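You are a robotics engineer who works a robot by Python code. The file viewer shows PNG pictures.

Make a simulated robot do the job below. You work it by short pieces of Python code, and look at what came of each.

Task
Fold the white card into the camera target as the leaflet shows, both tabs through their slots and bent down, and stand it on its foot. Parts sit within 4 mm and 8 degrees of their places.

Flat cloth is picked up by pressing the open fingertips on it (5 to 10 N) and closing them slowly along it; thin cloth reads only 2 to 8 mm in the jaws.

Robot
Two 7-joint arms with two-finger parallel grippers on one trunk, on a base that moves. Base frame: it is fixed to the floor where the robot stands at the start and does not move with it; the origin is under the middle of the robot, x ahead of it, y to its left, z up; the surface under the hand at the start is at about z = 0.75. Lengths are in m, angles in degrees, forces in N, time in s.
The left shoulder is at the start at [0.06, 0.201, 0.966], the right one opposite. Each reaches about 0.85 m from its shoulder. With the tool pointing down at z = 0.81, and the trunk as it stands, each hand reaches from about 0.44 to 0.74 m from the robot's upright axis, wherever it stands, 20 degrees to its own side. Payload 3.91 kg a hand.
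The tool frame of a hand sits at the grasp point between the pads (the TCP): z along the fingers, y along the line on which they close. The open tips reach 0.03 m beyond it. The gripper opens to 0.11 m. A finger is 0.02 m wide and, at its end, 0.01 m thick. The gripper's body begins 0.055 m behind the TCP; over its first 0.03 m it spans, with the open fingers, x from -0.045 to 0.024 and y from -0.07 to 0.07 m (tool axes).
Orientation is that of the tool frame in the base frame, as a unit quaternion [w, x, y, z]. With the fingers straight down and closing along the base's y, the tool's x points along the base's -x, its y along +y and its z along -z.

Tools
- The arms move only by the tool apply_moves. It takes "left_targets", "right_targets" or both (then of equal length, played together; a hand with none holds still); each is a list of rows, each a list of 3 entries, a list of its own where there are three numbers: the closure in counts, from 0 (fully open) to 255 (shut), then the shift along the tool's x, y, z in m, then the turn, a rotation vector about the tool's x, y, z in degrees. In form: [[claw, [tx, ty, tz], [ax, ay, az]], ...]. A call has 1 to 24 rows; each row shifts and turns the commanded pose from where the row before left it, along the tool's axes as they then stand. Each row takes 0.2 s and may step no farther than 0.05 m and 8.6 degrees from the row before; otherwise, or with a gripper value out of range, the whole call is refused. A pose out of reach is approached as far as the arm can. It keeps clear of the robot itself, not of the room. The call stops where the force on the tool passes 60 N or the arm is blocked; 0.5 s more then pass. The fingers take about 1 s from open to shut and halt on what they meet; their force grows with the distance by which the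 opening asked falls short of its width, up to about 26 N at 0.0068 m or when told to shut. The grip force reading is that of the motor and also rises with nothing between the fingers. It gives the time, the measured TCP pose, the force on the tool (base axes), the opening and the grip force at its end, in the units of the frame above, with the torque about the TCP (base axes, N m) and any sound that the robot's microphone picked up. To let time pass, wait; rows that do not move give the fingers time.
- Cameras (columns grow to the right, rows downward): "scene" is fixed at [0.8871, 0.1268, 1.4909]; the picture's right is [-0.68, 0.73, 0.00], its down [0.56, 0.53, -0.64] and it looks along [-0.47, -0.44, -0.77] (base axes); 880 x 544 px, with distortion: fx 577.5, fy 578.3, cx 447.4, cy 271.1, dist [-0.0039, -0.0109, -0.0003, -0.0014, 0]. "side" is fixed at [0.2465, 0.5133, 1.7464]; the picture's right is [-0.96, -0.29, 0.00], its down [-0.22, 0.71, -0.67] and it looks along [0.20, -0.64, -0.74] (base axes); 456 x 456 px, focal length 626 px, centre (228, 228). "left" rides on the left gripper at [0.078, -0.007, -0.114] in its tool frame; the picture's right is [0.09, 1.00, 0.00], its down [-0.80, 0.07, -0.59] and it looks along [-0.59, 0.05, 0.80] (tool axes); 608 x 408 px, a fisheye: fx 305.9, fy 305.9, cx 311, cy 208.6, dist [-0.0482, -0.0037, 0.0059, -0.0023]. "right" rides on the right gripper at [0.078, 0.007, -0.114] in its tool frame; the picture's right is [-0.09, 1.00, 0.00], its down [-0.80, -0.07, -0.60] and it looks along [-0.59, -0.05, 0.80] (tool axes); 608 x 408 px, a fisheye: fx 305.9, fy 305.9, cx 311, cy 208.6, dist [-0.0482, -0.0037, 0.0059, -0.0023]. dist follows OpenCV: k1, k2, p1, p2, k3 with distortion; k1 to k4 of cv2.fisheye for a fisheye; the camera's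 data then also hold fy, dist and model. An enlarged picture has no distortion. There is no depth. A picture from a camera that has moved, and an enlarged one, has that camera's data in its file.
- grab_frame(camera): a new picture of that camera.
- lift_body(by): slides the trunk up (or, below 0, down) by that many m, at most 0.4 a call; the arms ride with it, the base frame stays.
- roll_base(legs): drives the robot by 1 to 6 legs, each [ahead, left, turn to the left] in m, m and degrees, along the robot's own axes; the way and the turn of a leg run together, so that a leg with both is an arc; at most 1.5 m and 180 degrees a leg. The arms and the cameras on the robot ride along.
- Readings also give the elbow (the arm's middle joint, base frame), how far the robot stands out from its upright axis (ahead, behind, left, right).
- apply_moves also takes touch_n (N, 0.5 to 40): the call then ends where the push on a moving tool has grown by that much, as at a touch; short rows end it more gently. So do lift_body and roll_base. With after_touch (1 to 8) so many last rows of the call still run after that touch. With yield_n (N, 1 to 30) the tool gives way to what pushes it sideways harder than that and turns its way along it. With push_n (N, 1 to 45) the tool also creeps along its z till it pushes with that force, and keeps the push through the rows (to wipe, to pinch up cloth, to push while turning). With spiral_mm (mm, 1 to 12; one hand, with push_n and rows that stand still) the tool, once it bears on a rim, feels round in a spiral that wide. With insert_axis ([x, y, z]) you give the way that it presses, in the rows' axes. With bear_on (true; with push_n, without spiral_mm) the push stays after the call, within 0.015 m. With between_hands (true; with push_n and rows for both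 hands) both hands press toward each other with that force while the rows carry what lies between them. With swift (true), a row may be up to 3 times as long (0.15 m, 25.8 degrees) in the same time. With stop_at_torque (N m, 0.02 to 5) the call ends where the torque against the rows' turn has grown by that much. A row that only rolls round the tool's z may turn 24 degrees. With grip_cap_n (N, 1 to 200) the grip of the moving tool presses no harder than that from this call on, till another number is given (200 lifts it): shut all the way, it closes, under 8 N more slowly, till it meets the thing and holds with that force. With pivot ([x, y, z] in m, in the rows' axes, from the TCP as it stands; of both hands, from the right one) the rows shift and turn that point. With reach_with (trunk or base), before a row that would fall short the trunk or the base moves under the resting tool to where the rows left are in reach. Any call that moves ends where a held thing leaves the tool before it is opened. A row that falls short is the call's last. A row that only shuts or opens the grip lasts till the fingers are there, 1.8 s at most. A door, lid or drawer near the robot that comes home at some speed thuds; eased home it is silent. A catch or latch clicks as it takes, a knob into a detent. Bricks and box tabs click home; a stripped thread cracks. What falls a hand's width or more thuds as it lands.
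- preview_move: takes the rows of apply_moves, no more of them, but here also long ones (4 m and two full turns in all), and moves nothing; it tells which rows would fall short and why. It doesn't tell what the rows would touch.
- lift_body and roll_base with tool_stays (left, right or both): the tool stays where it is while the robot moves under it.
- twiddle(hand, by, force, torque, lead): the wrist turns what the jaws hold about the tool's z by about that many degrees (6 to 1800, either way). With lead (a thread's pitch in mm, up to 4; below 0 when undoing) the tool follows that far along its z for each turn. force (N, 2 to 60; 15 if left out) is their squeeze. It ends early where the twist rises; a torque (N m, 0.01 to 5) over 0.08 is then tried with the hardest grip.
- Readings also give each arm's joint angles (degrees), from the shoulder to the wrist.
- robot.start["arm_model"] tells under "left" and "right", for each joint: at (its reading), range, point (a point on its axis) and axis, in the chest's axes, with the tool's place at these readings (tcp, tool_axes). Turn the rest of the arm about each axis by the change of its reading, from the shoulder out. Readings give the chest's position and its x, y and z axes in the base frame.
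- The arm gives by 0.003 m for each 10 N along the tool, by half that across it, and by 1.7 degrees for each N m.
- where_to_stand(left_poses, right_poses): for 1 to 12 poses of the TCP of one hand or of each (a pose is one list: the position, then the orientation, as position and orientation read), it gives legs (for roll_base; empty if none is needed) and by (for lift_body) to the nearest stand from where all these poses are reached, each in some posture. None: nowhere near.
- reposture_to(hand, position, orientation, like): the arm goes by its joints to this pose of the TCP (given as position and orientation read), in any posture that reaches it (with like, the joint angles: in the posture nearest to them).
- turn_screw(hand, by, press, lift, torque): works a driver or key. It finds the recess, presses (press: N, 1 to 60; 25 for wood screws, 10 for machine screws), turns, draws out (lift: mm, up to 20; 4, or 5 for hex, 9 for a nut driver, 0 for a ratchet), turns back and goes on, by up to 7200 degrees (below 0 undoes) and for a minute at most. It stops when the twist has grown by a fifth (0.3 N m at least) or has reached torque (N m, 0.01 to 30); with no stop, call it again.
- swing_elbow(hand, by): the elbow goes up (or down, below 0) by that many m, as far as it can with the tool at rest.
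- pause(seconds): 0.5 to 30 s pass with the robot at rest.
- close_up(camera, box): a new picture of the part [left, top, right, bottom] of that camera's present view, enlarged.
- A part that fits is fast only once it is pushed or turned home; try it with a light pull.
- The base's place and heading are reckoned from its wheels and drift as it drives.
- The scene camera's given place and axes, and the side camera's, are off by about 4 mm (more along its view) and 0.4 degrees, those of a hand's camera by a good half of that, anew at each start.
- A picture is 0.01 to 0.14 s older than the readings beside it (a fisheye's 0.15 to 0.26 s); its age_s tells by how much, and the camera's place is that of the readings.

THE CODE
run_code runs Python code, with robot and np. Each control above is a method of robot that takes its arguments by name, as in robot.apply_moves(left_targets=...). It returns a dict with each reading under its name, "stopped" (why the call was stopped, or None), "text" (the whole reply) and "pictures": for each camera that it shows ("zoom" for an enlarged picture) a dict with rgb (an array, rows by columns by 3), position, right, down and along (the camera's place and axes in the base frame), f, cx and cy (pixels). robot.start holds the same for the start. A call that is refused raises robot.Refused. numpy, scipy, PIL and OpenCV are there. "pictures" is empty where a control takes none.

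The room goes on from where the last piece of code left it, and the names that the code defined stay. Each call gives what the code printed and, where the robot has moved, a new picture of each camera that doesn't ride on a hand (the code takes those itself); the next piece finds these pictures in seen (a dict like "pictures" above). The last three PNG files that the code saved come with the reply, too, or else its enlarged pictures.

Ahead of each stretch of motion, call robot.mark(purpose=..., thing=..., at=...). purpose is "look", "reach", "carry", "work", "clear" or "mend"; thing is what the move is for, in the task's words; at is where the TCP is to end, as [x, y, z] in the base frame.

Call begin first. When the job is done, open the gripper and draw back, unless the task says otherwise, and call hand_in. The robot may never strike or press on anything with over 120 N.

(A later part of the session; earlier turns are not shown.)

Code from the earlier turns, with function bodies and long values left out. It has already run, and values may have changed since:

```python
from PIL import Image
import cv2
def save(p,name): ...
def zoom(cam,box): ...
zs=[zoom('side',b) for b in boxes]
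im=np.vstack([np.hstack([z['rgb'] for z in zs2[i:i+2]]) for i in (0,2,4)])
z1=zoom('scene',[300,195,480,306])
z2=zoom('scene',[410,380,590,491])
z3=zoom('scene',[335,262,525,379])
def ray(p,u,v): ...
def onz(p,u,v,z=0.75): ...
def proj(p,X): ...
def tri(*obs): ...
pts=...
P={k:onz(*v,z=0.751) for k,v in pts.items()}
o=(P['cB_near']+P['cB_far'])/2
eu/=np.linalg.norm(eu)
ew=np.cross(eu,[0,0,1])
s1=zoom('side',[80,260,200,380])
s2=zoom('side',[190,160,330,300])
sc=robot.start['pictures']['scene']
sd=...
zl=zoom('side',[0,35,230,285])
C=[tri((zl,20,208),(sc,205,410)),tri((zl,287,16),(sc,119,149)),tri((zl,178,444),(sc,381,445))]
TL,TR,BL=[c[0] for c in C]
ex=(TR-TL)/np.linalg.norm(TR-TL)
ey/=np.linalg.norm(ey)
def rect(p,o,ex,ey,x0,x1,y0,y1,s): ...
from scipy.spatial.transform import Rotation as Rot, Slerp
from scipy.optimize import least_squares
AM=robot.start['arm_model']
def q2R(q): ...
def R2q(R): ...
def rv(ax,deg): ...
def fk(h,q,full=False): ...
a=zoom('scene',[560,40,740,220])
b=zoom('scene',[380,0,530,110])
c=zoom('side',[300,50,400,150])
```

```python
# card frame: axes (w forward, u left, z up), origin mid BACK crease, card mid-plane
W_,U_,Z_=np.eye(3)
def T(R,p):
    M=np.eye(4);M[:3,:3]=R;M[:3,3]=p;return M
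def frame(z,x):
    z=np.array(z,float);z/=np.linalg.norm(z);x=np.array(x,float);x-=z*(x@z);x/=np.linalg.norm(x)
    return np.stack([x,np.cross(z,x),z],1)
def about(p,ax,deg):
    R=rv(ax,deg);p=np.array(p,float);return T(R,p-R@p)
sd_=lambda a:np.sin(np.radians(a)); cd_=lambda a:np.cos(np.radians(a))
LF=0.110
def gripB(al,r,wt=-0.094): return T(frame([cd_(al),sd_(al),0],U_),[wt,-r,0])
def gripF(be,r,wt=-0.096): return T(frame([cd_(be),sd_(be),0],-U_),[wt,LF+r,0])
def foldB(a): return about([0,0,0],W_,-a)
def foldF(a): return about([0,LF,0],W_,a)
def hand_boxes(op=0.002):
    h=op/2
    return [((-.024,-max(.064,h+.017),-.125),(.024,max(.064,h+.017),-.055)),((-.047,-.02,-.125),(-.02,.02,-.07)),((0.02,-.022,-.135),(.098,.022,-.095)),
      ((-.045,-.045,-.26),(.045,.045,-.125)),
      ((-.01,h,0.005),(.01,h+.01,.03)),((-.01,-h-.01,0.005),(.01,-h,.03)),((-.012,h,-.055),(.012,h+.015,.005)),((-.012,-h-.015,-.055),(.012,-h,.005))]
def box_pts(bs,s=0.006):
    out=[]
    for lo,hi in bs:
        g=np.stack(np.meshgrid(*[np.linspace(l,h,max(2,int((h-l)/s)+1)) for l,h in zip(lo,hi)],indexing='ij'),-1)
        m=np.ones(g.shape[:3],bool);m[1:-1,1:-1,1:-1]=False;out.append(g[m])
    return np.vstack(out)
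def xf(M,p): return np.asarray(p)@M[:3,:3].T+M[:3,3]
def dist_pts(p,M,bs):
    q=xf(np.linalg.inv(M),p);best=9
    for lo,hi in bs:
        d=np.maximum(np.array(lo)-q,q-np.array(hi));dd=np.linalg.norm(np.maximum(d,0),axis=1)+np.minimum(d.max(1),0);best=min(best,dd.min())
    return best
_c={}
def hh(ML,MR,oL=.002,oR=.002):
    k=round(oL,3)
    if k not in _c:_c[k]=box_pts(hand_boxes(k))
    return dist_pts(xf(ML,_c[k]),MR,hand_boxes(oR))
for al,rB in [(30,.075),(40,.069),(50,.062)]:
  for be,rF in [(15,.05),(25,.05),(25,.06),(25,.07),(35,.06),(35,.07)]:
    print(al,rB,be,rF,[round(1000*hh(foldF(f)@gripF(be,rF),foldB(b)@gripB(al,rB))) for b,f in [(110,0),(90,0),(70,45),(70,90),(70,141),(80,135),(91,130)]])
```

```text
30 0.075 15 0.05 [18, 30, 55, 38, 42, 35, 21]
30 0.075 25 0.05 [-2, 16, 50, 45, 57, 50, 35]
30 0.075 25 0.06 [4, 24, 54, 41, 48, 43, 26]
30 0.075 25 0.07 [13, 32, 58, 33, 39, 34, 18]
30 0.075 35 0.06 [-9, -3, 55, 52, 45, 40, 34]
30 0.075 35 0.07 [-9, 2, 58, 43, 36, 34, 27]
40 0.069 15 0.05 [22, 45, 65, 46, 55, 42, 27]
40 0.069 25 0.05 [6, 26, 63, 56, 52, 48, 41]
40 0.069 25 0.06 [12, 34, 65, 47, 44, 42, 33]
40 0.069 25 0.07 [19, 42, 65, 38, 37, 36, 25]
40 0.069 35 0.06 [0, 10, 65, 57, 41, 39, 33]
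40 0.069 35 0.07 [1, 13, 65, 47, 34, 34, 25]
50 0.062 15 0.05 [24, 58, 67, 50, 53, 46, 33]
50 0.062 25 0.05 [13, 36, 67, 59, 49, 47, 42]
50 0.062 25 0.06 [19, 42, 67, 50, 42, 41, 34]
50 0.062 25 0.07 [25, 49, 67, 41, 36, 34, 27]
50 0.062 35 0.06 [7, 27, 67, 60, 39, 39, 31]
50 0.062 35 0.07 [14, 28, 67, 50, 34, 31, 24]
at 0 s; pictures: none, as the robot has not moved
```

```python
AL,RB,BE,RF=45,0.066,20,0.06
def ik(h,M,q0,it=40):
    q=np.array(q0,float);rg=np.array(AM[h]['range'])
    for _ in range(it):
        p,R,js,ax=fk(h,q,True)
        e=np.r_[M[:3,3]-p,0.3*Rot.from_matrix(M[:3,:3]@R.T).as_rotvec()]
        if np.linalg.norm(e)<2e-4:break
        J=np.vstack([np.cross(ax,p-js).T,0.3*ax.T])
        free=np.ones(7,bool)
        for _2 in range(3):
            Jf=J*free;dq=np.degrees(Jf.T@np.linalg.solve(Jf@Jf.T+1e-4*np.eye(6),e))
            bad=((q+dq<rg[:,0]+2)|(q+dq>rg[:,1]-2))&free
            if not bad.any():break
            free&=~bad
        q=np.clip(q+dq*min(1,15/max(1e-9,abs(dq).max())),rg[:,0]+2,rg[:,1]-2)
    return q,np.linalg.norm(e)
def lerp(A,B,t):
    r=Rot.from_matrix(A[:3,:3].T@B[:3,:3]).as_rotvec()
    return T(A[:3,:3]@Rot.from_rotvec(r*t).as_matrix(),A[:3,3]*(1-t)+B[:3,3]*t)
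def ang(A,B): return np.degrees(Rot.from_matrix(A[:3,:3].T@B[:3,:3]).magnitude())
def track(h,q,keys,pr=True):
    p,R=fk(h,q);A=T(Rot.from_matrix(R).as_matrix(),p)
    for nm,B in keys:
        n=int(max(ang(A,B)/6,np.linalg.norm(A[:3,3]-B[:3,3])/0.03))+1;me=0;ms=0
        for i in range(1,n+1):
            q2,e=ik(h,lerp(A,B,i/n),q);ms=max(ms,abs(q2-q).max());q=q2;me=max(me,e)
        A=B
        if pr:print(' ',h,nm,np.round(q),'err %.3f step %.0f'%(me,ms),'elbow',np.round(fk(h,q,True)[2][3],2))
    return q
def seqs(C):
    L=[('slide0',C@T(frame([cd_(55),0,-sd_(55)],-Z_),[0.14-0.06,0.13,0.03])),('slide1',C@T(frame([cd_(55),0,-sd_(55)],-Z_),[-0.06,0.13,0.03]))]
    L+=[('F%d'%f,C@foldF(f)@gripF(BE,RF)) for f in (0,45,90,141,130)]
    L+=[('out',C@foldF(130)@gripF(BE,RF)@T(np.eye(3),[0,0,-.05])),('via',C@T(frame([1,0,-1],[0,-.5,-1]),[-.1,.2,.15])),('tab0',C@T(frame([0,.15,-1],-U_),[0,-.025,0.2])),('tab1',C@T(frame([0,.15,-1],-U_),[0,-.02,0.145]))]
    R=[('B%d'%b,C@foldB(b)@gripB(AL,RB)) for b in (0,45,90,115,70,91)]
    return L,R
for ahead,lat,dz in [(0.57,-0.03,0.216),(0.57,0.0,0.12),(0.57,0.03,0.05)]:
    print(ahead,lat,dz)
    L,R=seqs(T(np.eye(3),[ahead,lat,-dz]))
    track('left',AM['left']['at'],L);track('right',AM['right']['at'],R)
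```

```text
0.57 -0.03 0.216
  left slide0 [-26.  59. -25.  84. -31.  11.  42.] err 0.000 step 5 elbow [0.32 0.14 0.21]
  left slide1 [-50.  56. -44. 115. -27.  -8.  50.] err 0.000 step 7 elbow [0.24 0.07 0.25]
  left F0 [-35.  86. -18. 118.  52. -97. 101.] err 0.000 step 7 elbow [0.33 0.03 0.09]
  left F45 [ -46.   92.  -28.  117.   59. -100.   67.] err 0.000 step 4 elbow [ 0.29 -0.03  0.07]
  left F90 [-57. 101. -37. 117.  58. -99.  32.] err 0.000 step 4 elbow [ 0.24 -0.08  0.04]
  left F141 [-69. 111. -45. 118.  50. -90.  -7.] err 0.000 step 4 elbow [ 0.17 -0.12 -0.01]
  left F130 [-66. 109. -44. 118.  52. -92.   1.] err 0.000 step 4 elbow [ 0.19 -0.11 -0.  ]
  left out [-68. 112. -37. 123.  59. -99.   4.] err 0.000 step 4 elbow [ 0.17 -0.11 -0.02]
  left via [-58.  27. -55. 129.  25.  -9.  17.] err 0.000 step 8 elbow [0.14 0.18 0.33]
  left tab0 [-51.  78. -77.  38.  45.  98. 102.] err 0.000 step 13 elbow [ 0.27 -0.02  0.15]
  left tab1 [-53.  82. -76.  46.  46.  90.  99.] err 0.000 step 5 elbow [ 0.26 -0.03  0.14]
  right B0 [  28.   69.    6.  115.  113.   72. -110.] err 0.000 step 12 elbow [ 0.34 -0.38  0.06]
  right B45 [  -1.   45.   -2.  129.  154.   45. -142.] err 0.000 step 7 elbow [ 0.3  -0.28  0.23]
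  right B90 [ -75.   66.  -56.  121.  162.   13. -117.] err 0.000 step 20 elbow [0.14 0.03 0.23]
  right B115 [ -84.   79.  -57.  109.  160.  -12. -118.] err 0.000 step 5 elbow [0.09 0.09 0.18]
  right B70 [ -60.   57.  -51.  127.  156.   34. -114.] err 0.000 step 6 elbow [ 0.2  -0.03  0.26]
  right B91 [ -76.   66.  -56.  121.  162.   12. -117.] err 0.000 step 6 elbow [0.14 0.04 0.23]
0.57 0.0 0.12
  left slide0 [-23.  46. -19.  83. -28.  23.  31.] err 0.000 step 5 elbow [0.28 0.19 0.25]
  left slide1 [-48.  34. -40. 115. -35.   9.  46.] err 0.000 step 7 elbow [0.19 0.17 0.31]
  left F0 [-43.  70. -28. 131.  49. -87. 101.] err 0.000 step 7 elbow [0.29 0.04 0.19]
  left F45 [-54.  79. -40. 130.  53. -92.  69.] err 0.000 step 4 elbow [ 0.25 -0.03  0.15]
  left F90 [-64.  90. -50. 130.  50. -92.  38.] err 0.000 step 4 elbow [ 0.21 -0.08  0.1 ]
  left F141 [-74. 106. -60. 131.  39. -85.   7.] err 0.000 step 4 elbow [ 0.15 -0.12  0.02]
  left F130 [-72. 102. -58. 131.  42. -87.  13.] err 0.000 step 3 elbow [ 0.16 -0.12  0.04]
  left out [-74. 105. -50. 137.  50. -93.  16.] err 0.000 step 4 elbow [ 0.15 -0.12  0.03]
  left via [-90.  23. -91. 121.  13.  14.  23.] err 0.000 step 8 elbow [0.06 0.18 0.34]
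  left tab0 [-44.  71. -73.  22.  39. 111. 104.] err 0.000 step 17 elbow [0.29 0.03 0.18]
  left tab1 [-50.  72. -74.  38.  38. 100.  99.] err 0.000 step 10 elbow [0.27 0.01 0.18]
  right B0 [  13.   53.    2.  126.  125.   74. -105.] err 0.000 step 13 elbow [ 0.32 -0.33  0.17]
  right B45 [ -19.   28.   -8.  129.  157.   30. -131.] err 0.000 step 6 elbow [ 0.21 -0.25  0.3 ]
  right B90 [ -82.   50.  -57.  115.  161.   -8. -124.] err 0.000 step 16 elbow [ 0.1  -0.04  0.29]
  right B115 [ -87.   64.  -57.  103.  157.  -29. -126.] err 0.000 step 4 elbow [0.08 0.04 0.24]
  right B70 [ -68.   38.  -49.  123.  160.   10. -124.] err 0.000 step 5 elbow [ 0.13 -0.11  0.32]
  right B91 [ -82.   50.  -57.  115.  161.   -9. -124.] err 0.000 step 5 elbow [ 0.09 -0.03  0.29]
0.57 0.03 0.05
  left slide0 [-21.  38. -16.  80. -24.  32.  22.] err 0.000 step 5 elbow [0.25 0.22 0.28]
  left slide1 [-40.  20. -30. 111. -38.  24.  39.] err 0.000 step 7 elbow [0.15 0.24 0.32]
  left F0 [-57.  61. -48. 137.  41. -73. 105.] err 0.000 step 10 elbow [0.22 0.03 0.24]
  left F45 [-65.  76. -59. 137.  43. -77.  77.] err 0.000 step 4 elbow [ 0.19 -0.05  0.18]
  left F90 [-71.  92. -69. 137.  38. -80.  52.] err 0.000 step 3 elbow [ 0.17 -0.1   0.1 ]
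  left F141 [-75. 112. -80. 138.  26. -80.  27.] err 0.000 step 3 elbow [ 0.14 -0.13 -0.01]
  left F130 [-75. 107. -78. 138.  30. -80.  32.] err 0.000 step 3 elbow [ 0.14 -0.12  0.01]
  left out [-77. 110. -71. 145.  36. -87.  34.] err 0.000 step 4 elbow [ 0.13 -0.13 -0.  ]
  left via [-126.    9. -120.  112.  -26.   31.   53.] err 0.000 step 9 elbow [0.03 0.28 0.33]
  left tab0 [-40.  58. -32.  23.   0. 111. 109.] err 0.044 step 51 elbow [0.28 0.09 0.23]
  left tab1 [-38.  60. -31.  27.  -0. 107. 109.] err 0.007 step 5 elbow [0.29 0.09 0.22]
  right B0 [  0.  41.   0. 130. 135.  69. -98.] err 0.000 step 15 elbow [ 0.28 -0.29  0.24]
  right B45 [ -35.   20.  -15.  125.  161.   16. -126.] err 0.000 step 9 elbow [ 0.15 -0.25  0.32]
  right B90 [ -85.   42.  -55.  106.  158.  -24. -124.] err 0.000 step 15 elbow [ 0.08 -0.07  0.31]
  right B115 [ -87.   56.  -54.   94.  154.  -43. -129.] err 0.000 step 4 elbow [ 0.07 -0.    0.27]
  right B70 [ -77.   31.  -51.  115.  161.   -7. -124.] err 0.000 step 5 elbow [ 0.1  -0.14  0.33]
  right B91 [ -85.   43.  -56.  106.  158.  -24. -125.] err 0.000 step 4 elbow [ 0.08 -0.07  0.31]
at 0 s; pictures: none, as the robot has not moved
```

```python
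def ik_sw(h,M,sw,q0):
    sg=1 if h=='left' else -1
    def f(q):
        p,R,js,ax=fk(h,q,True)
        S,E,Wc=js[1],js[3],js[5];n=(Wc-S)/np.linalg.norm(Wc-S);up=Z_-n*n[2];up/=np.linalg.norm(up);out=sg*np.cross(up,n)
        a=np.degrees(np.arctan2((E-S)@out,(E-S)@up))
        return np.r_[M[:3,3]-p,0.3*Rot.from_matrix(M[:3,:3]@R.T).as_rotvec(),(a-sw)*0.001]
    s=least_squares(f,q0);return s.x,np.linalg.norm(s.fun[:6])
def track_sw(h,keys,sw):
    q=np.array(AM[h]['at']);p,R=fk(h,q);A=T(Rot.from_matrix(R).as_matrix(),p)
    for nm,B in keys:
        n=int(max(ang(A,B)/15,np.linalg.norm(A[:3,3]-B[:3,3])/0.08))+1
        for i in range(1,n+1): q,e=ik_sw(h,lerp(A,B,i/n),sw,q)
        A=B;print(' ',h,nm,np.round(q),'err %.3f'%e,'elbow',np.round(fk(h,q,True)[2][3],2))
for ahead,lat,dz,sw in [(0.57,0.0,0.216,10),(0.57,0.0,0.216,50)]:
    print(ahead,lat,dz,sw)
    L,R=seqs(T(np.eye(3),[ahead,lat,-dz]))
    track_sw('left',L,sw);track_sw('right',R,sw)
def pose(r,h): return T(q2R(r[h+'_orientation']),r[h+'_position'])
def rows_of(A,Ms,cl):
    out=[]
    for i,B in enumerate(Ms):
        D=np.linalg.inv(A)@B
        out.append([int(cl[i] if hasattr(cl,'__len__') else cl),[float(x) for x in D[:3,3]],[float(x) for x in Rot.from_matrix(D[:3,:3]).as_rotvec(degrees=True)]]);A=B
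    return out
Cc=T(np.eye(3),[0.57,0,0.751]);L,R=seqs(Cc);L=dict(L);R=dict(R)
R0=pose(robot.start,'right');L0=pose(robot.start,'left')
Ls=[L[k] for k in ['slide0','slide1','slide1','slide1','slide1','F0','F45','F90','F141','F130']]
Rs=[R0,R['B0'],R['B45'],R['B90'],R['B115'],R['B90'],R['B70'],R['B70'],R['B70'],R['B91']]
try:
    r=robot.preview_move(left_targets=rows_of(L0,Ls,200),right_targets=rows_of(R0,Rs,200));print(r)
except robot.Refused as e: print(e)
```

```text
0.57 0.0 0.216 10
  left slide0 [-15.  55. -12.  85. -60.  15.  60.] err 0.000 elbow [0.33 0.2  0.21]
  left slide1 [ -22.   43.  -14.  117. -125.   18.  130.] err 0.000 elbow [0.27 0.2  0.26]
  left F0 [ -20.   82.  -12.  120. -140.  107.  274.] err 0.000 elbow [0.37 0.11 0.08]
  left F45 [ -19.   83.  -12.  119. -146.  122.  230.] err 0.000 elbow [0.38 0.11 0.07]
  left F90 [ -17.   84.  -12.  119. -165.  128.  177.] err 0.000 elbow [0.38 0.12 0.07]
  left F141 [ -16.   83.  -12.  120. -184.  120.  119.] err 0.000 elbow [0.38 0.13 0.07]
  left F130 [ -16.   83.  -12.  120. -181.  123.  130.] err 0.000 elbow [0.38 0.13 0.07]
  left out [ -16.   89.  -13.  124. -179.  133.  132.] err 0.000 elbow [0.38 0.12 0.04]
  left via [ -38.   18.  -36.  130. -133.   13.  164.] err 0.000 elbow [0.14 0.25 0.32]
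  left tab0 [-34.  61.  -9.  44. -17.  90. 121.] err 0.000 elbow [0.3  0.1  0.21]
  left tab1 [-33.  62.  -9.  52. -17.  81. 122.] err 0.000 elbow [0.31 0.11 0.2 ]
  right B0 [ 185.  -72.  167.  115.  127.   90. -103.] err 0.000 elbow [ 0.38 -0.26  0.09]
  right B45 [ 163.  -48.  166.  128.  156.   49. -132.] err 0.000 elbow [ 0.3  -0.21  0.24]
  right B90 [ 139.  -48.  172.  117.  247.   36. -222.] err 0.000 elbow [ 0.25 -0.12  0.27]
  right B115 [ 132.  -59.  175.  105.  272.   55. -254.] err 0.000 elbow [ 0.25 -0.06  0.24]
  right B70 [ 147.  -44.  168.  125.  201.   31. -175.] err 0.000 elbow [ 0.26 -0.16  0.27]
  right B91 [ 138.  -48.  172.  117.  248.   36. -224.] err 0.000 elbow [ 0.25 -0.12  0.27]
0.57 0.0 0.216 50
  left slide0 [ 14.  61.  35.  85. -99.  42.  71.] err 0.000 elbow [0.34 0.33 0.13]
  left slide1 [  21.   51.   40.  117. -116.   50.   98.] err 0.000 elbow [0.3  0.37 0.17]
  left F0 [  13.   83.   16.  120. -174.  121.  238.] err 0.000 elbow [0.39 0.29 0.01]
  left F45 [  14.   84.   15.  119. -190.  129.  187.] err 0.000 elbow [0.39 0.29 0.  ]
  left F90 [  16.   84.   15.  119. -210.  124.  133.] err 0.000 elbow [0.38 0.3  0.  ]
  left F141 [  17.   83.   15.  120. -217.  107.   82.] err 0.000 elbow [0.38 0.31 0.  ]
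  left F130 [  17.   84.   15.  120. -217.  111.   92.] err 0.000 elbow [0.38 0.31 0.  ]
  left out [  18.   88.   10.  124. -222.  120.   89.] err 0.000 elbow [ 0.38  0.3  -0.02]
  left via [  50.   31.   68.  130. -110.   46.  124.] err 0.000 elbow [0.17 0.43 0.23]
  left tab0 [-19.  64.  36.  44. -53.  99. 134.] err 0.000 elbow [0.35 0.16 0.17]
  left tab1 [-15.  66.  35.  52. -54.  91. 137.] err 0.000 elbow [0.36 0.18 0.16]
  right B0 [-142.  -75. -159.  115.  112.   59. -121.] err 0.000 elbow [ 0.32 -0.42  0.01]
  right B45 [-154.  -55. -145.  128.  180.   41. -185.] err 0.000 elbow [ 0.31 -0.38  0.14]
  right B90 [-182.  -57. -140.  117.  240.   68. -242.] err 0.000 elbow [ 0.34 -0.25  0.18]
  right B115 [-195.  -67. -143.  105.  250.   87. -260.] err 0.000 elbow [ 0.36 -0.17  0.15]
  right B70 [-169.  -53. -140.  125.  222.   52. -222.] err 0.000 elbow [ 0.32 -0.32  0.17]
  right B91 [-182.  -58. -140.  117.  241.   68. -243.] err 0.000 elbow [ 0.34 -0.25  0.17]
{'stopped': None, 'text': 'left hand would fall short: row 6 (row 6: the arm would meet the other arm; short by 0.061 m and 112.0 degrees; another posture of the arm reaches the last pose; with reach_with the robot looks for a place from which the rows are in reach)\nright hand would fall short: row 5 (row 5: the arm would meet the other arm; short by 0.006 m and 5.0 degrees; another posture of the arm reaches the last pose; with reach_with the robot looks for a place from which the rows are in reach)', 'left hand would fall short': 'row 6 (row 6: the arm would meet the other arm; short by 0.061 m and 112.0 degrees; another posture of the arm reaches the last pose; with reach_with the robot looks for a place from which the rows are in reach)', 'right hand would fall short': 'row 5 (row 5: the arm would meet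 the other arm; short by 0.006 m and 5.0 degrees; another posture of the arm reaches the last pose; with reach_with the robot looks for a place from which the rows are in reach)', 'pictures': {}}
at 0 s; pictures: scene, side
```

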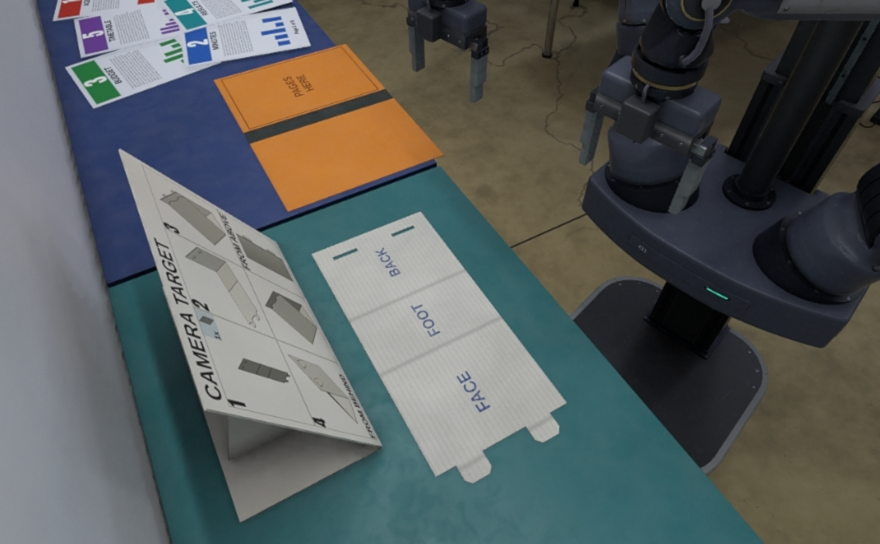

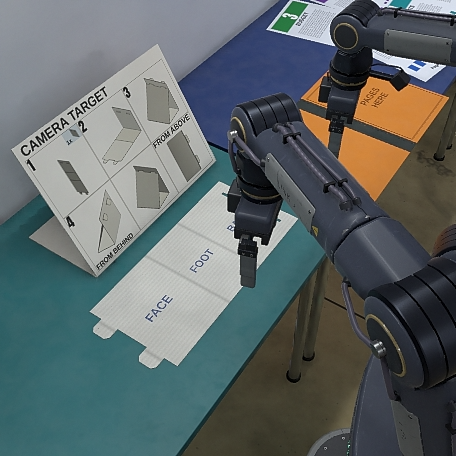

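```python
print(hh(L['slide1'],Cc@foldB(110)@gripB(AL,RB),.024,.024))
def pv(Ls=None,Rs=None,cl=255,A=None,B=None):
    k={}
    if Ls is not None:k['left_targets']=rows_of(L0 if A is None else A,Ls,cl)
    if Rs is not None:k['right_targets']=rows_of(R0 if B is None else B,Rs,cl)
    try: return robot.preview_move(**k)['text'].replace('; with reach_with the robot looks for a place from which the rows are in reach','')
    except robot.Refused as e: return 'refused '+str(e)
AL,RB,BE,RF=48,0.064,15,0.056
for ahead,lat,dz,yaw in [(0.57,0.0,0.12,-17.3),(0.62,0.0,0.05,-17.3),(0.62,-0.06,0.05,-17.3),(0.62,-0.03,0.05,0),(0.57,0.0,0.0,-17.3)]:
    print('==',ahead,lat,dz,yaw)
    Cc=T(rv(Z_,yaw),[ahead,lat,0.966-dz]);L,R=seqs(Cc);L=dict(L);R=dict(R)
    print(pv([L[k] for k in ['slide0','slide1','F0','F45','F90','F141','F130','out','via','tab0','tab1']]))
    print(pv([L[k] for k in ['slide0','slide1','slide1','F0','F0','F0','F0','F45','F90','F141','F130']],[R0,R0]+[R[k] for k in ['B0','B0','B45','B90','B115','B70','B70','B70','B91']]))
```

```text
-0.03596375311314119
== 0.57 0.0 0.12 -17.3
every row is in reach
every row is in reach
== 0.62 0.0 0.05 -17.3
left hand would fall short: row 10, 11 (row 10: joint 4, 6 at its end (1 is at the shoulder); short by 0.039 m and 10.0 degrees; the last pose is in reach with the trunk moved by 0.05 m)
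every row is in reach
== 0.62 -0.06 0.05 -17.3
left hand would fall short: row 10, 11 (row 10: joint 4 at its end (1 is at the shoulder); short by 0.058 m and 15.0 degrees; the last pose is in reach with the trunk moved by 0.15 m)
every row is in reach
== 0.62 -0.03 0.05 0
left hand would fall short: row 10, 11 (row 10: joint 4, 6 at its end (1 is at the shoulder); short by 0.055 m and 15.0 degrees; the last pose is in reach with the trunk moved by 0.15 m)
every row is in reach
== 0.57 0.0 0.0 -17.3
left hand would fall short: row 10, 11 (row 10: joint 1 at its end (1 is at the shoulder); short by 0.048 m and 13.0 degrees; the last pose is in reach with the trunk moved by 0.15 m)
every row is in reach
at 0 s; pictures: scene, side
```

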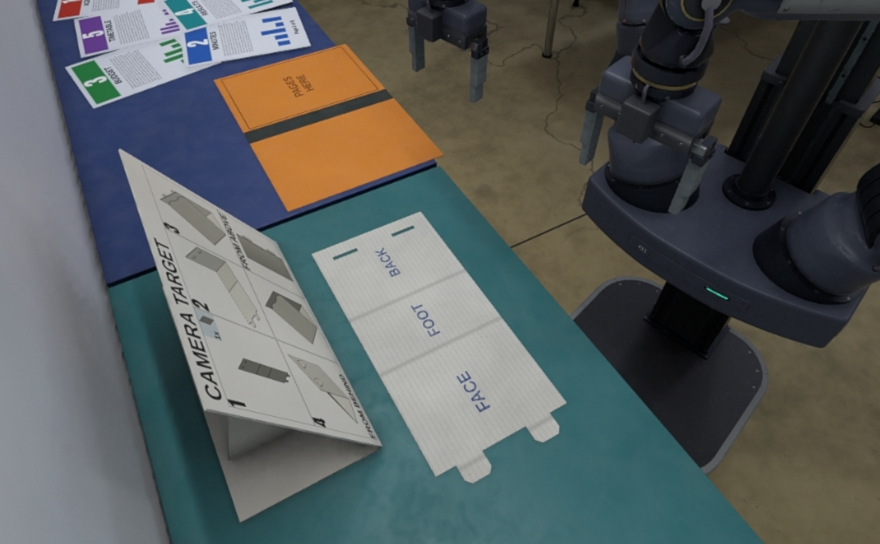

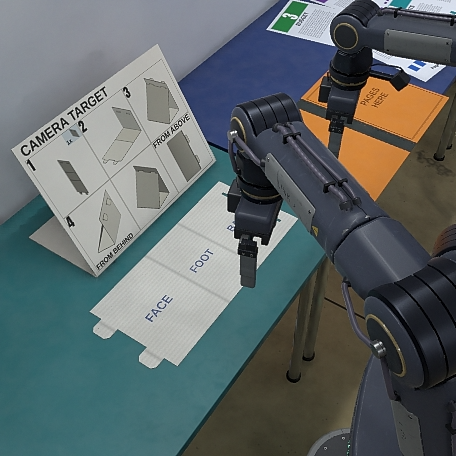

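```python
C0=T(np.stack([ew,eu,Z_],1),o)
a=zoom('scene',[420,150,780,545]); 
im=rect(robot.grab_frame(camera='scene')['pictures']['scene'],o,-eu,-ew,-0.6,0.4,-0.25,0.3,0.001)
Image.fromarray(im).save('a.png')
e1=zoom('scene',[440,170,600,269]);e2=zoom('scene',[560,330,720,429])
for e in (e1,e2):
    g=e['rgb'].astype(float);m=(g[...,2]-g[...,0])>12
    for v in (40,150,270,400,500):
        u=np.where(m[v])[0].max(); print(u,v,xf(np.linalg.inv(C0),onz(e,u,v,0.7495)))
for uv in [(548,58),(600,20),(610,283),(705,470),(480,130)]: print(uv,onz(sc,*uv,z=0))
save(zoom('scene',[420,0,880,284]),'b.png')
AL,RB,BE,RF=48,0.060,15,0.056
GB=gripB(AL,RB,-0.090);GF=gripF(BE,RF,-0.091)
print([round(1000*hh(foldF(f)@GF,foldB(b)@GB)) for b,f in [(0,0),(125,0),(115,0),(90,0),(70,45),(70,90),(70,141),(80,135),(91,130)]])
```

```text
Traceback (most recent call last):
  File "code11", line 2, in <module>
    a=zoom('scene',[420,150,780,545]);
  File "code2", line 2, in zoom
    return robot.close_up(camera=cam,box=box)['pictures']['zoom']
           ~~~~~~~~~~~~~~^^^^^^^^^^^^^^^^^^^^
Refused: 545 is not a number from 0 to 544
at 0 s; pictures: none, as the robot has not moved
```

```python
im=rect(robot.grab_frame(camera='scene')['pictures']['scene'],o,-eu,-ew,-0.6,0.4,-0.25,0.3,0.001)
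Image.fromarray(im).save('a.png')
e1=zoom('scene',[440,170,600,269]);e2=zoom('scene',[560,330,720,429])
for e in (e1,e2):
    g=cv2.blur(e['rgb'].astype(float),(3,3));m=((g[...,2]-g[...,0])>12)&((g[...,1]-g[...,0])>15)
    for v in (40,150,270,400,500):
        u=np.where(m[v])[0].max(); print(u,v,xf(np.linalg.inv(C0),onz(e,u,v,0.7495)))
for uv in [(548,58),(600,20),(610,283),(705,470),(480,130)]: print(uv,onz(sc,*uv,z=0))
save(zoom('scene',[420,0,880,284]),'b.png');save(e2,'c.png')
AL,RB,BE,RF=48,0.060,15,0.056
GB=gripB(AL,RB,-0.090);GF=gripF(BE,RF,-0.091)
print([round(1000*hh(foldF(f)@GF,foldB(b)@GB)) for b,f in [(0,0),(125,0),(115,0),(90,0),(70,45),(70,90),(70,141),(80,135),(91,130)]])
```

```text
53 40 [-0.1976 -0.2165 -0.0015]
148 150 [-0.1978 -0.1518 -0.0015]
251 270 [-0.1979 -0.0858 -0.0015]
363 400 [-0.198  -0.0192 -0.0015]
450 500 [-0.1984  0.029  -0.0015]
152 40 [-0.1994  0.2048 -0.0015]
247 150 [-0.1996  0.2457 -0.0015]
351 270 [-0.1998  0.288  -0.0015]
463 400 [-0.1999  0.3312 -0.0015]
549 500 [-0.1999  0.3628 -0.0015]
(548, 58) [-1.3224 -1.271   0.    ]
(600, 20) [-1.8114 -1.2958  0.    ]
(610, 283) [-0.3441 -0.2887  0.    ]
(705, 470) [0.0176 0.238  0.    ]
(480, 130) [-0.6703 -1.14    0.    ]
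[106, -2, 18, 55, 64, 40, 48, 38, 25]
at 0 s; pictures: a.png, b.png, c.png
```

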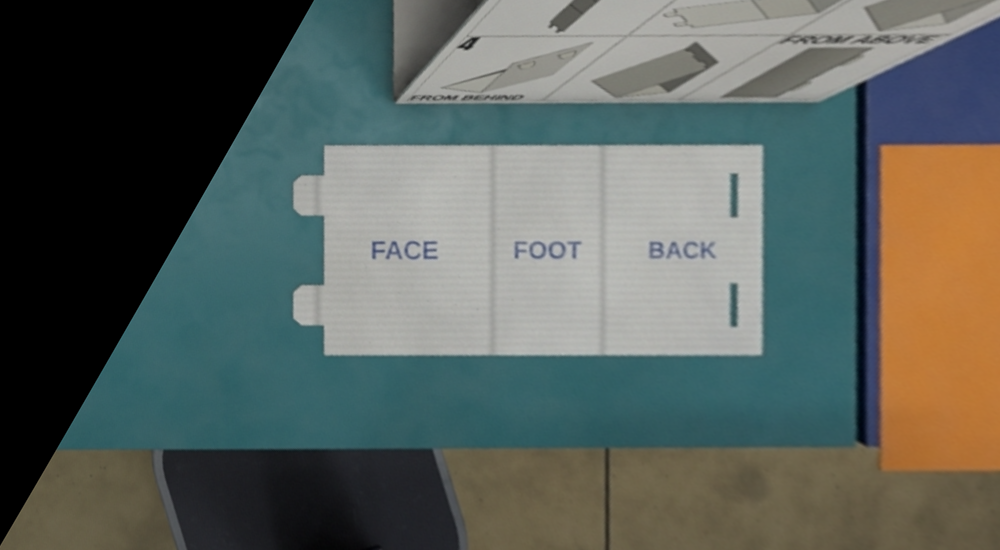

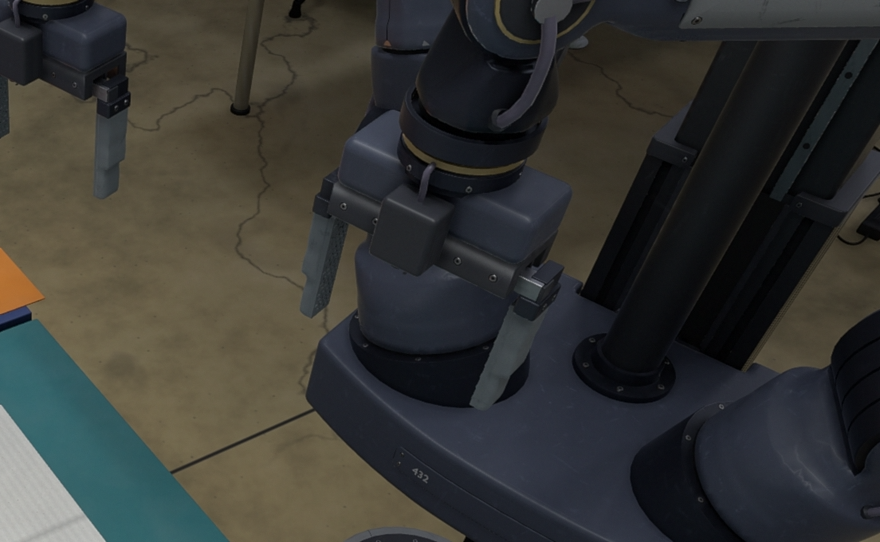

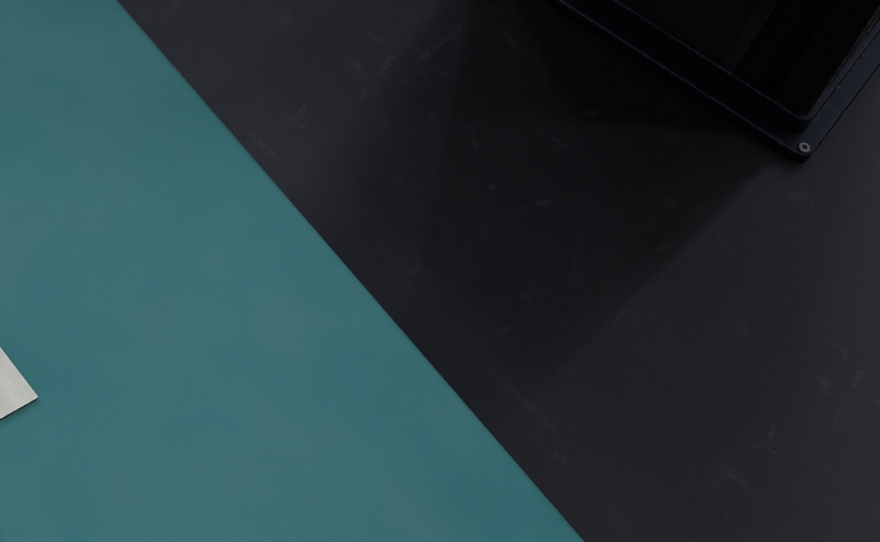

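```python
def Tr(*p): return T(np.eye(3),p)
def tabpose(u,z,tilt,sx=-1):
    # finger end edge nearest BACK at (u,z)
    R=frame([0,sd_(tilt),-cd_(tilt)],sx*U_)
    return T(R,np.array([0,u,z])-R@np.array([sx*0.01,0,0.03]))
def press(w,u,z,pitch=60):
    R=frame([cd_(pitch),0,-sd_(pitch)],-Z_)
    return T(R,np.array([w,u,z])-R@np.array([0.01,0,0.03]))
def full(Cc,sx=-1):
    S=[(press(.1255,.11,0),None),(press(-.02,.11,0),None),(GF@Tr(0,0,-.06),GB@Tr(0,0,-.07)),(GF,GB),(GF,foldB(55)@GB),(GF,foldB(112)@GB),(foldF(45)@GF,foldB(70)@GB),(foldF(90)@GF,foldB(70)@GB),(foldF(141)@GF,foldB(70)@GB),(foldF(130)@GF,foldB(91)@GB)]
    b=foldB(91)@GB
    S+=[(foldF(130)@GF@Tr(0,0,-.055),b),(T(frame([1,-.5,-.6],[0,-.5*(sx<0),-1]),[-.1,.19,.15]),b),(tabpose(-.01,.17,10,sx),b),(tabpose(-.004,.113,10,sx),b)]
    return [Cc@s[0] for s in S],[R0 if s[1] is None else Cc@s[1] for s in S]
for ahead,lat,dz,yaw in [(0.57,0.0,0.12,-17.3),(0.57,0.03,0.14,-17.3),(0.54,0.0,0.12,-17.3),(0.54,0.03,0.15,-17.3),(0.57,0.0,0.17,-17.3),(0.59,0.02,0.215,-17.3),(0.57,0.06,0.12,-17.3)]:
    print('==',ahead,lat,dz,yaw)
    for sx in (-1,1): print(sx,pv(*full(T(rv(Z_,yaw),[ahead,lat,0.966-dz]),sx)))
```

```text
== 0.57 0.0 0.12 -17.3
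-1 left hand would fall short: row 13, 14 (row 13: the arm would meet the other arm; short by 0.15 m and 63.0 degrees; another posture of the arm reaches the last pose)
right hand would fall short: row 5, 6 (row 5: joint 5 at its end (1 is at the shoulder); short by 0.044 m and 43.0 degrees; another posture of the arm reaches the last pose)
1 left hand would fall short: row 13, 14 (row 13: the arm would meet the other arm; short by 0.029 m and 11.0 degrees; another posture of the arm reaches the last pose)
right hand would fall short: row 5, 6 (row 5: joint 5 at its end (1 is at the shoulder); short by 0.044 m and 43.0 degrees; another posture of the arm reaches the last pose)
== 0.57 0.03 0.14 -17.3
-1 right hand would fall short: row 5, 6, 7, 8, 9, 10, 11, 12, 13, 14 (row 5: joint 5 at its end (1 is at the shoulder); short by 0.045 m and 45.0 degrees; another posture of the arm reaches the last pose)
1 right hand would fall short: row 5, 6, 7, 8, 9, 10, 11, 12, 13, 14 (row 5: joint 5 at its end (1 is at the shoulder); short by 0.045 m and 45.0 degrees; another posture of the arm reaches the last pose)
== 0.54 0.0 0.12 -17.3
-1 left hand would fall short: row 13, 14 (row 13: the arm would meet the other arm; short by 0.152 m and 63.0 degrees; another posture of the arm reaches the last pose)
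right hand would fall short: row 5, 6, 7, 8 (row 5: joint 5 at its end (1 is at the shoulder); short by 0.044 m and 44.0 degrees; another posture of the arm reaches the last pose)
1 left hand would fall short: row 13, 14 (row 13: the arm would meet the other arm; short by 0.027 m and 10.0 degrees; another posture of the arm reaches the last pose)
right hand would fall short: row 5, 6, 7, 8 (row 5: joint 5 at its end (1 is at the shoulder); short by 0.044 m and 44.0 degrees; another posture of the arm reaches the last pose)
== 0.54 0.03 0.15 -17.3
-1 right hand would fall short: row 3, 5, 6, 7, 8, 9, 10, 11, 12, 13, 14 (row 3: the arm would meet the robot's body; short by 0.016 m and 4.0 degrees; another posture of the arm reaches the last pose)
1 right hand would fall short: row 3, 5, 6, 7, 8, 9, 10, 11, 12, 13, 14 (row 3: the arm would meet the robot's body; short by 0.016 m and 4.0 degrees; another posture of the arm reaches the last pose)
== 0.57 0.0 0.17 -17.3
-1 right hand would fall short: row 5, 6, 7, 8, 9, 10, 11, 12, 13, 14 (row 5: joint 5 at its end (1 is at the shoulder); short by 0.039 m and 38.0 degrees; another posture of the arm reaches the last pose)
1 right hand would fall short: row 5, 6, 7, 8, 9, 10, 11, 12, 13, 14 (row 5: joint 5 at its end (1 is at the shoulder); short by 0.039 m and 38.0 degrees; another posture of the arm reaches the last pose)
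== 0.59 0.02 0.215 -17.3
-1 right hand would fall short: row 5, 6, 7, 8, 9, 10, 11, 12, 13, 14 (row 5: joint 5, 7 at its end (1 is at the shoulder); short by 0.036 m and 35.0 degrees; another posture of the arm reaches the last pose)
1 right hand would fall short: row 5, 6, 7, 8, 9, 10, 11, 12, 13, 14 (row 5: joint 5, 7 at its end (1 is at the shoulder); short by 0.036 m and 35.0 degrees; another posture of the arm reaches the last pose)
== 0.57 0.06 0.12 -17.3
-1 right hand would fall short: row 5, 6, 7, 8, 9, 10, 11, 12, 13, 14 (row 5: joint 5 at its end (1 is at the shoulder); short by 0.048 m and 49.0 degrees; another posture of the arm reaches the last pose)
1 right hand would fall short: row 5, 6, 7, 8, 9, 10, 11, 12, 13, 14 (row 5: joint 5 at its end (1 is at the shoulder); short by 0.048 m and 49.0 degrees; another posture of the arm reaches the last pose)
at 0 s; pictures: scene, side
```

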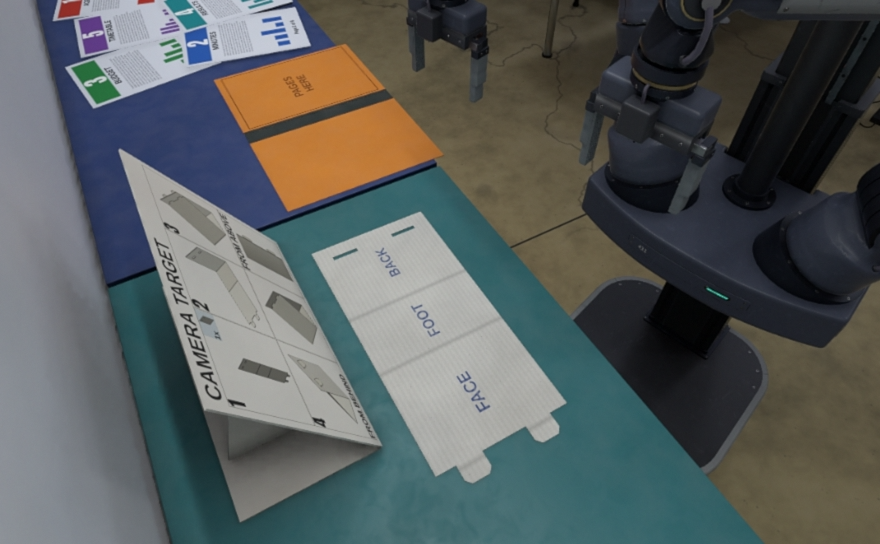

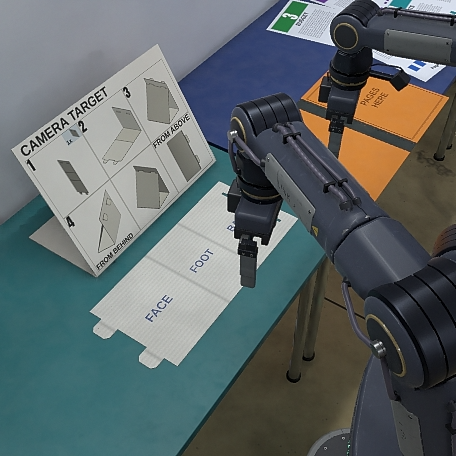

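```python
def chest(r): return T(Rot.from_matrix(np.array(r['chest axes']).T).as_matrix(),r['chest position'])
def FK(h,q,CH):
    p,R=fk(h,q);return CH@T(Rot.from_matrix(R).as_matrix(),p)
CH=chest(robot.start)
def full2(Cc,sx=-1,sw=30):
    iC=np.linalg.inv(CH)
    preB=Cc@Tr(-.055,-.02,0)@GB; preF=Cc@Tr(-.055,0,0)@GF
    qR,e=ik_sw('right',iC@preB,sw,[10,60,10,120,-50,-80,70]);qR0=np.array(AM['right']['at'])
    s1=Cc@press(-.02,.11,0.0)
    qL0,_=ik_sw('left',iC@s1,10,[-30,30,-20,110,-30,30,40]);qL,e2=ik_sw('left',iC@preF,30,[0,70,0,125,10,-100,70])
    tR=qR0[5]/(qR0[5]-qR[5]);tL=qL0[5]/(qL0[5]-qL[5])
    Ls=[Cc@press(.1255,.11,0),s1]+[FK('left',qL0+(qL-qL0)*t,CH) for t in (tL*.6,tL*1.4,.7)]+[preF]
    Rs=[R0,R0]+[FK('right',qR0+(qR-qR0)*t,CH) for t in (tR-.2,tR-.08,tR+.1)]+[preB]
    a,b=full(Cc,sx)
    if sx<0: print(np.round(qR),np.round(qL0),np.round(qL))
    return Ls+a[3:],Rs+b[3:]
for ahead,lat,dz,yaw in [(0.57,0.0,0.12,-17.3),(0.57,0.03,0.14,-17.3),(0.57,0.0,0.17,-17.3),(0.59,0.02,0.215,-17.3),(0.58,0.0,0.15,-10),(0.58,0.0,0.215,-10),(0.58,-0.03,0.15,0)]:
    print('==',ahead,lat,dz,yaw)
    for sx in (-1,1): print(sx,pv(*full2(T(rv(Z_,yaw),[ahead,lat,0.966-dz]),sx)))
```

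```text
== 0.57 0.0 0.12 -17.3
[  -0.   64.    5.  141.  -26. -100.   57.] [-23.  37. -17.  97. -13.  22.   1.] [ 21.  55.   8. 136. -18. -97.  60.]
-1 left hand would fall short: row 16, 17 (row 16: the arm would meet the other arm; short by 0.149 m and 63.0 degrees; another posture of the arm reaches the last pose)
1 left hand would fall short: row 17 (row 17: the arm would meet the other arm; short by 0.028 m and 0.0 degrees; another posture of the arm reaches the last pose)
== 0.57 0.03 0.14 -17.3
[  -8.   71.    5.  137.  -19. -104.   60.] [-19.  37. -17.  98.  -8.  19.  -7.] [ 30.  56.   8. 133. -27. -94.  60.]
-1 left hand would fall short: row 16, 17 (row 16: the arm would meet the other arm; short by 0.154 m and 64.0 degrees; another posture of the arm reaches the last pose)
1 every row is in reach
== 0.57 0.0 0.17 -17.3
[   1.   75.    2.  135.  -30. -105.   56.] [-20.  42. -15.  98. -18.  14.   5.] [  22.   65.    5.  130.  -23. -101.   60.]
-1 left hand would fall short: row 16, 17 (row 16: the arm would meet the other arm; short by 0.148 m and 62.0 degrees; another posture of the arm reaches the last pose)
1 every row is in reach
== 0.59 0.02 0.215 -17.3
[  -1.   82.    0.  125.  -28. -104.   59.] [-14.  48. -13.  95. -14.  10.  -3.] [ 28.  70.   4. 121. -28. -98.  61.]
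-1 left hand would fall short: row 16, 17 (row 16: the arm would meet the other arm; short by 0.149 m and 62.0 degrees; another posture of the arm reaches the last pose)
1 every row is in reach
== 0.58 0.0 0.15 -10
[ 14.  64.   5. 134. -45. -88.  57.] [-23.  40. -15.  99. -31.  18.  26.] [  11.   65.    4.  135.   -5. -111.   64.]
-1 left hand would fall short: row 16, 17 (row 16: the arm would meet the other arm; short by 0.148 m and 62.0 degrees; another posture of the arm reaches the last pose)
1 every row is in reach
== 0.58 0.0 0.215 -10
[ 16.  77.   1. 126. -50. -92.  56.] [-19.  48. -13. 100. -55.  10.  49.] [  14.   77.    1.  126.  -10. -115.   66.]
-1 left hand would fall short: row 16, 17 (row 16: the arm would meet the other arm; short by 0.148 m and 62.0 degrees; another posture of the arm reaches the last pose)
1 every row is in reach
== 0.58 -0.03 0.15 0
[ 33.  56.   9. 128. -72. -69.  70.] [-29.  41. -14. 101. -51.  23.  60.] [ -13.   73.    5.  133.   32. -120.   80.]
-1 left hand would fall short: row 16, 17 (row 16: the arm would meet the other arm; short by 0.148 m and 62.0 degrees; another posture of the arm reaches the last pose)
1 every row is in reach
at 0 s; pictures: scene, side
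```

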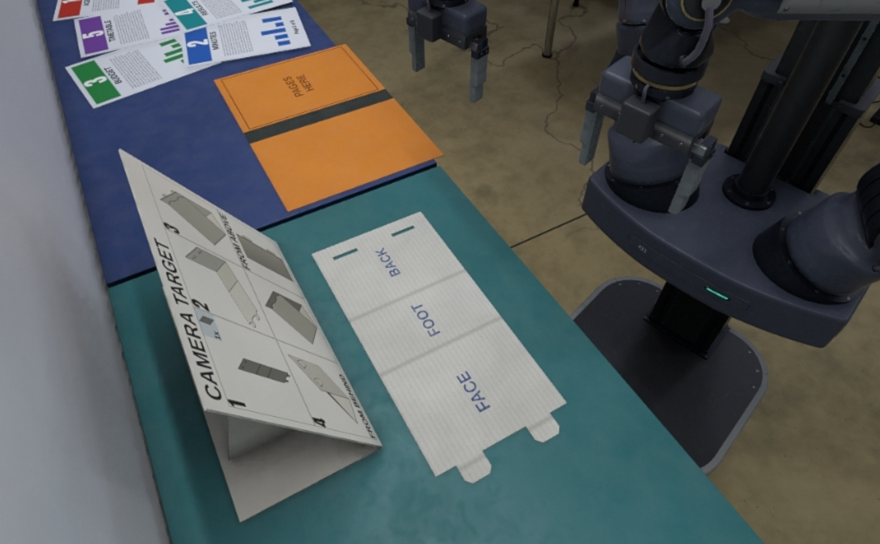

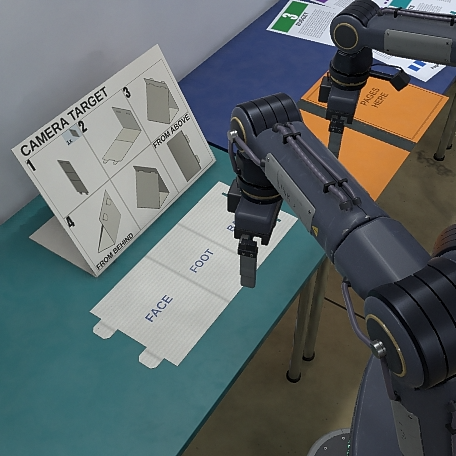

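```python
def show(r):
    print(r['text'])
robot.mark(purpose='reach',thing='white card',at=[0.161,-0.342,1.071])
r=robot.roll_base(legs=[[-0.211,-0.278,0]]);show(r);last=r
pl=robot.grab_frame(camera='left')['pictures']['left'];pr_=robot.grab_frame(camera='right')['pictures']['right']
Image.fromarray(np.hstack([pl['rgb'],pr_['rgb']])).save('a.png')
```

```text
t: 2.6
left_position: [0.1643, -0.3393, 1.0725]
left_orientation: [0.0, 0.001, 1.0, 0.001]
left_ft_force: [0.1, 0.5, 0.0]
left_ft_torque: [0.02, -0.02, -0.03]
left_opening: 0.1099
left_grip_force: 0.1
left_joint angles: [-53.3, 30.9, -7.1, 75.7, -10.0, 88.5, 48.4]
left_elbow: [-0.0397, -0.1061, 1.2894]
right_position: [0.1047, -0.6886, 1.0219]
right_orientation: [-0.001, 0.001, 1.0, 0.001]
right_ft_force: [0.1, -0.8, 0.0]
right_ft_torque: [0.02, -0.03, 0.04]
right_opening: 0.1102
right_grip_force: 0.0
right_joint angles: [7.0, -6.8, -14.5, 99.9, -20.6, 79.9, -19.0]
right_elbow: [-0.188, -0.5849, 1.284]
trunk travel left (down, up): [-0.41, 0.18]
robot x, y, heading: [-0.2062, -0.2734, 0.0]
stands out: [0.425, 0.287, 0.297, 0.483]
chest position: [-0.2059, -0.2762, 0.9668]
chest axes: [[1.0, -0.0013, -0.001], [0.0013, 1.0, 0.0012], [0.001, -0.0012, 1.0]]
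at 3 s; pictures: scene, side, a.png
```

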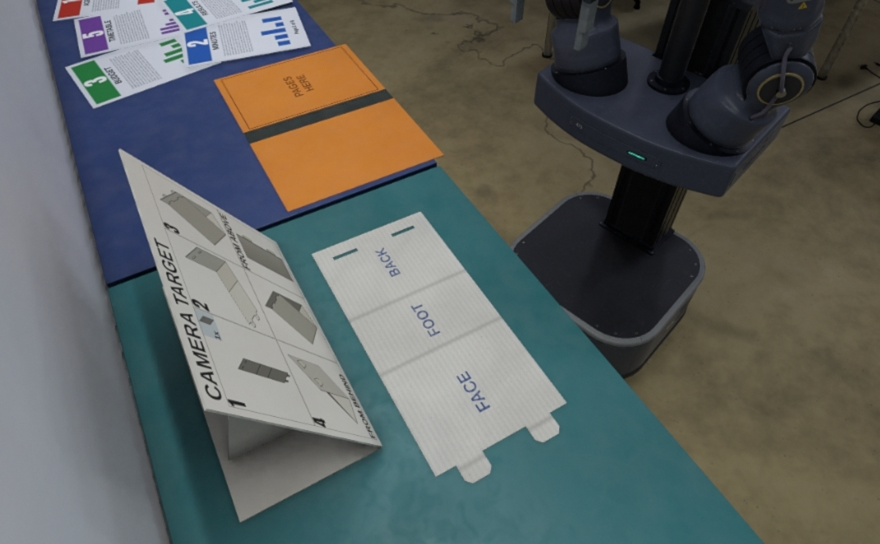

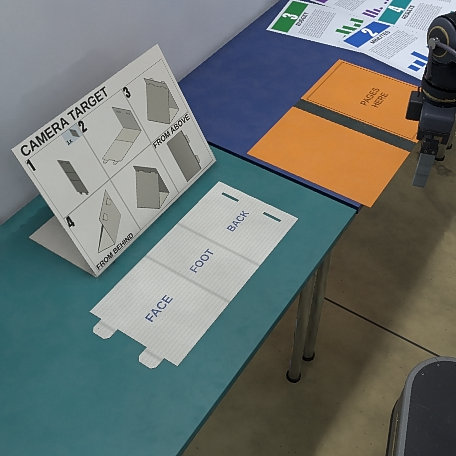

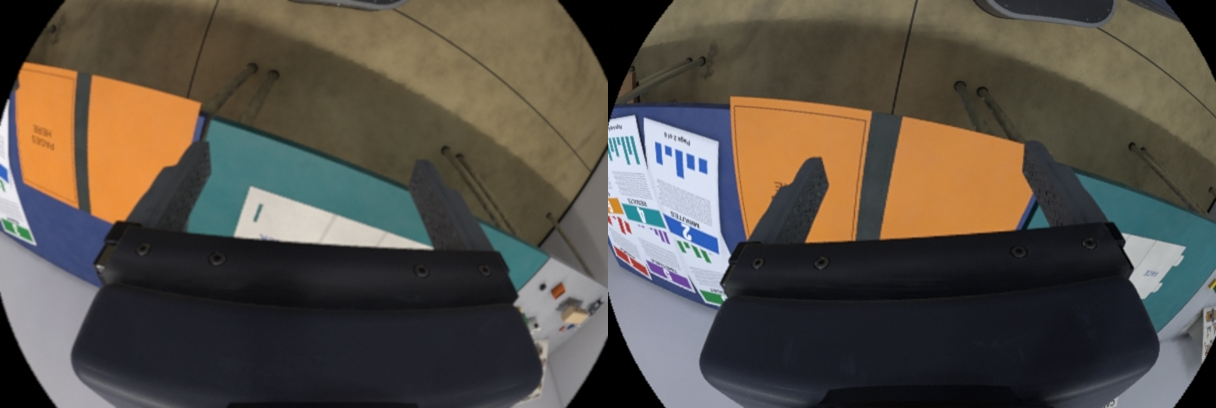

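```python
cmd={h:pose(last,h) for h in ('left','right')}; claw={'left':0,'right':0}
def ease(n,a=0.25):
    t=(np.arange(n)+.5)/n;v=np.minimum(1,np.minimum(t,1-t)/a+0.1);return np.cumsum(v)/v.sum()
def cnt(op): return int(round(255*(1-op/0.11)))
def brief(r):
    print('t',r['t'],'stopped:',r['stopped'],[(k,v) for k,v in r.items() if k not in robot.start])
    for h in ('left','right'):
        M=pose(r,h);d=M[:3,3]-cmd[h][:3,3]
        print(' ',h,r[h+'_position'],'dev mm',np.round(d*1000,1),'deg',np.round(Rot.from_matrix(M[:3,:3]@cmd[h][:3,:3].T).as_rotvec(degrees=True),2),'F',r[h+'_ft_force'],'T',r[h+'_ft_torque'],'op',r[h+'_opening'],r[h+'_grip_force'],'q',np.round(r[h+'_joint angles']),'el',np.round(r[h+'_elbow'],2))
def go(L=None,R=None,cL=None,cR=None,quiet=False,**kw):
    global last
    k={}
    for h,Ms,c in (('left',L,cL),('right',R,cR)):
        if Ms is None: continue
        if c is None:c=claw[h]
        k[h+'_targets']=rows_of(cmd[h],Ms,c)
    r=robot.apply_moves(**k,**kw)
    for h,Ms in (('left',L),('right',R)):
        if Ms is None: continue
        claw[h]=k[h+'_targets'][-1][0]
        cmd[h]=Ms[-1] if not (r['stopped'] or 'push_n' in kw) else pose(r,h)
    last=r
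    if not quiet or r['stopped']:brief(r)
    return r
def chk(L=None,R=None):
    for h,Ms in (('left',L),('right',R)):
        if Ms is not None:
            rr=rows_of(cmd[h],Ms,0);print(h,len(rr),'max step',round(max(np.linalg.norm(x[1]) for x in rr),4),round(max(np.linalg.norm(x[2]) for x in rr),2))
    print(pv(L,R,200,cmd['left'],cmd['right']))
def bez(A,B,ctrl,ts,rt=lambda t:t):
    P_=[A[:3,3]]+[np.array(c) for c in ctrl]+[B[:3,3]];out=[]
    for t in ts:
        Q=list(P_)
        while len(Q)>1:Q=[Q[i]*(1-t)+Q[i+1]*t for i in range(len(Q)-1)]
        M=lerp(A,B,rt(t));M[:3,3]=Q[0];out.append(M)
    return out
B=C0@press(-.02,.11,.012)
path=bez(cmd['left'],B,[B[:3,3]+[-.05,-.02,.13]],ease(14))
chk(path)
robot.mark(purpose='reach',thing='white card',at=list(map(float,B[:3,3])))
r=go(path)
pl=robot.grab_frame(camera='left')['pictures']['left'];save(pl,'a.png')
def zoom_at(cam,X,wd):
    p=robot.grab_frame(camera=cam)['pictures'][cam];H,Wd=p['rgb'].shape[:2];u,v=proj(p,X)[0];ht=wd*H/Wd
    u=min(max(u,wd/2),Wd-wd/2);v=min(max(v,ht/2),H-ht/2)
    return zoom(cam,[int(u-wd/2),int(v-ht/2),int(u+wd/2),int(v+ht/2)])
save(zoom_at('scene',B[:3,3],200),'b.png')
```

```text
left 14 max step 0.0572 3.09
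every row is in reach
Traceback (most recent call last):
  File "code16", line 41, in <module>
    r=go(path)
  File "code16", line 17, in go
    r=robot.apply_moves(**k,**kw)
Refused: row 4 steps farther than a row can; nothing moved
at 3 s; pictures: scene, side
```

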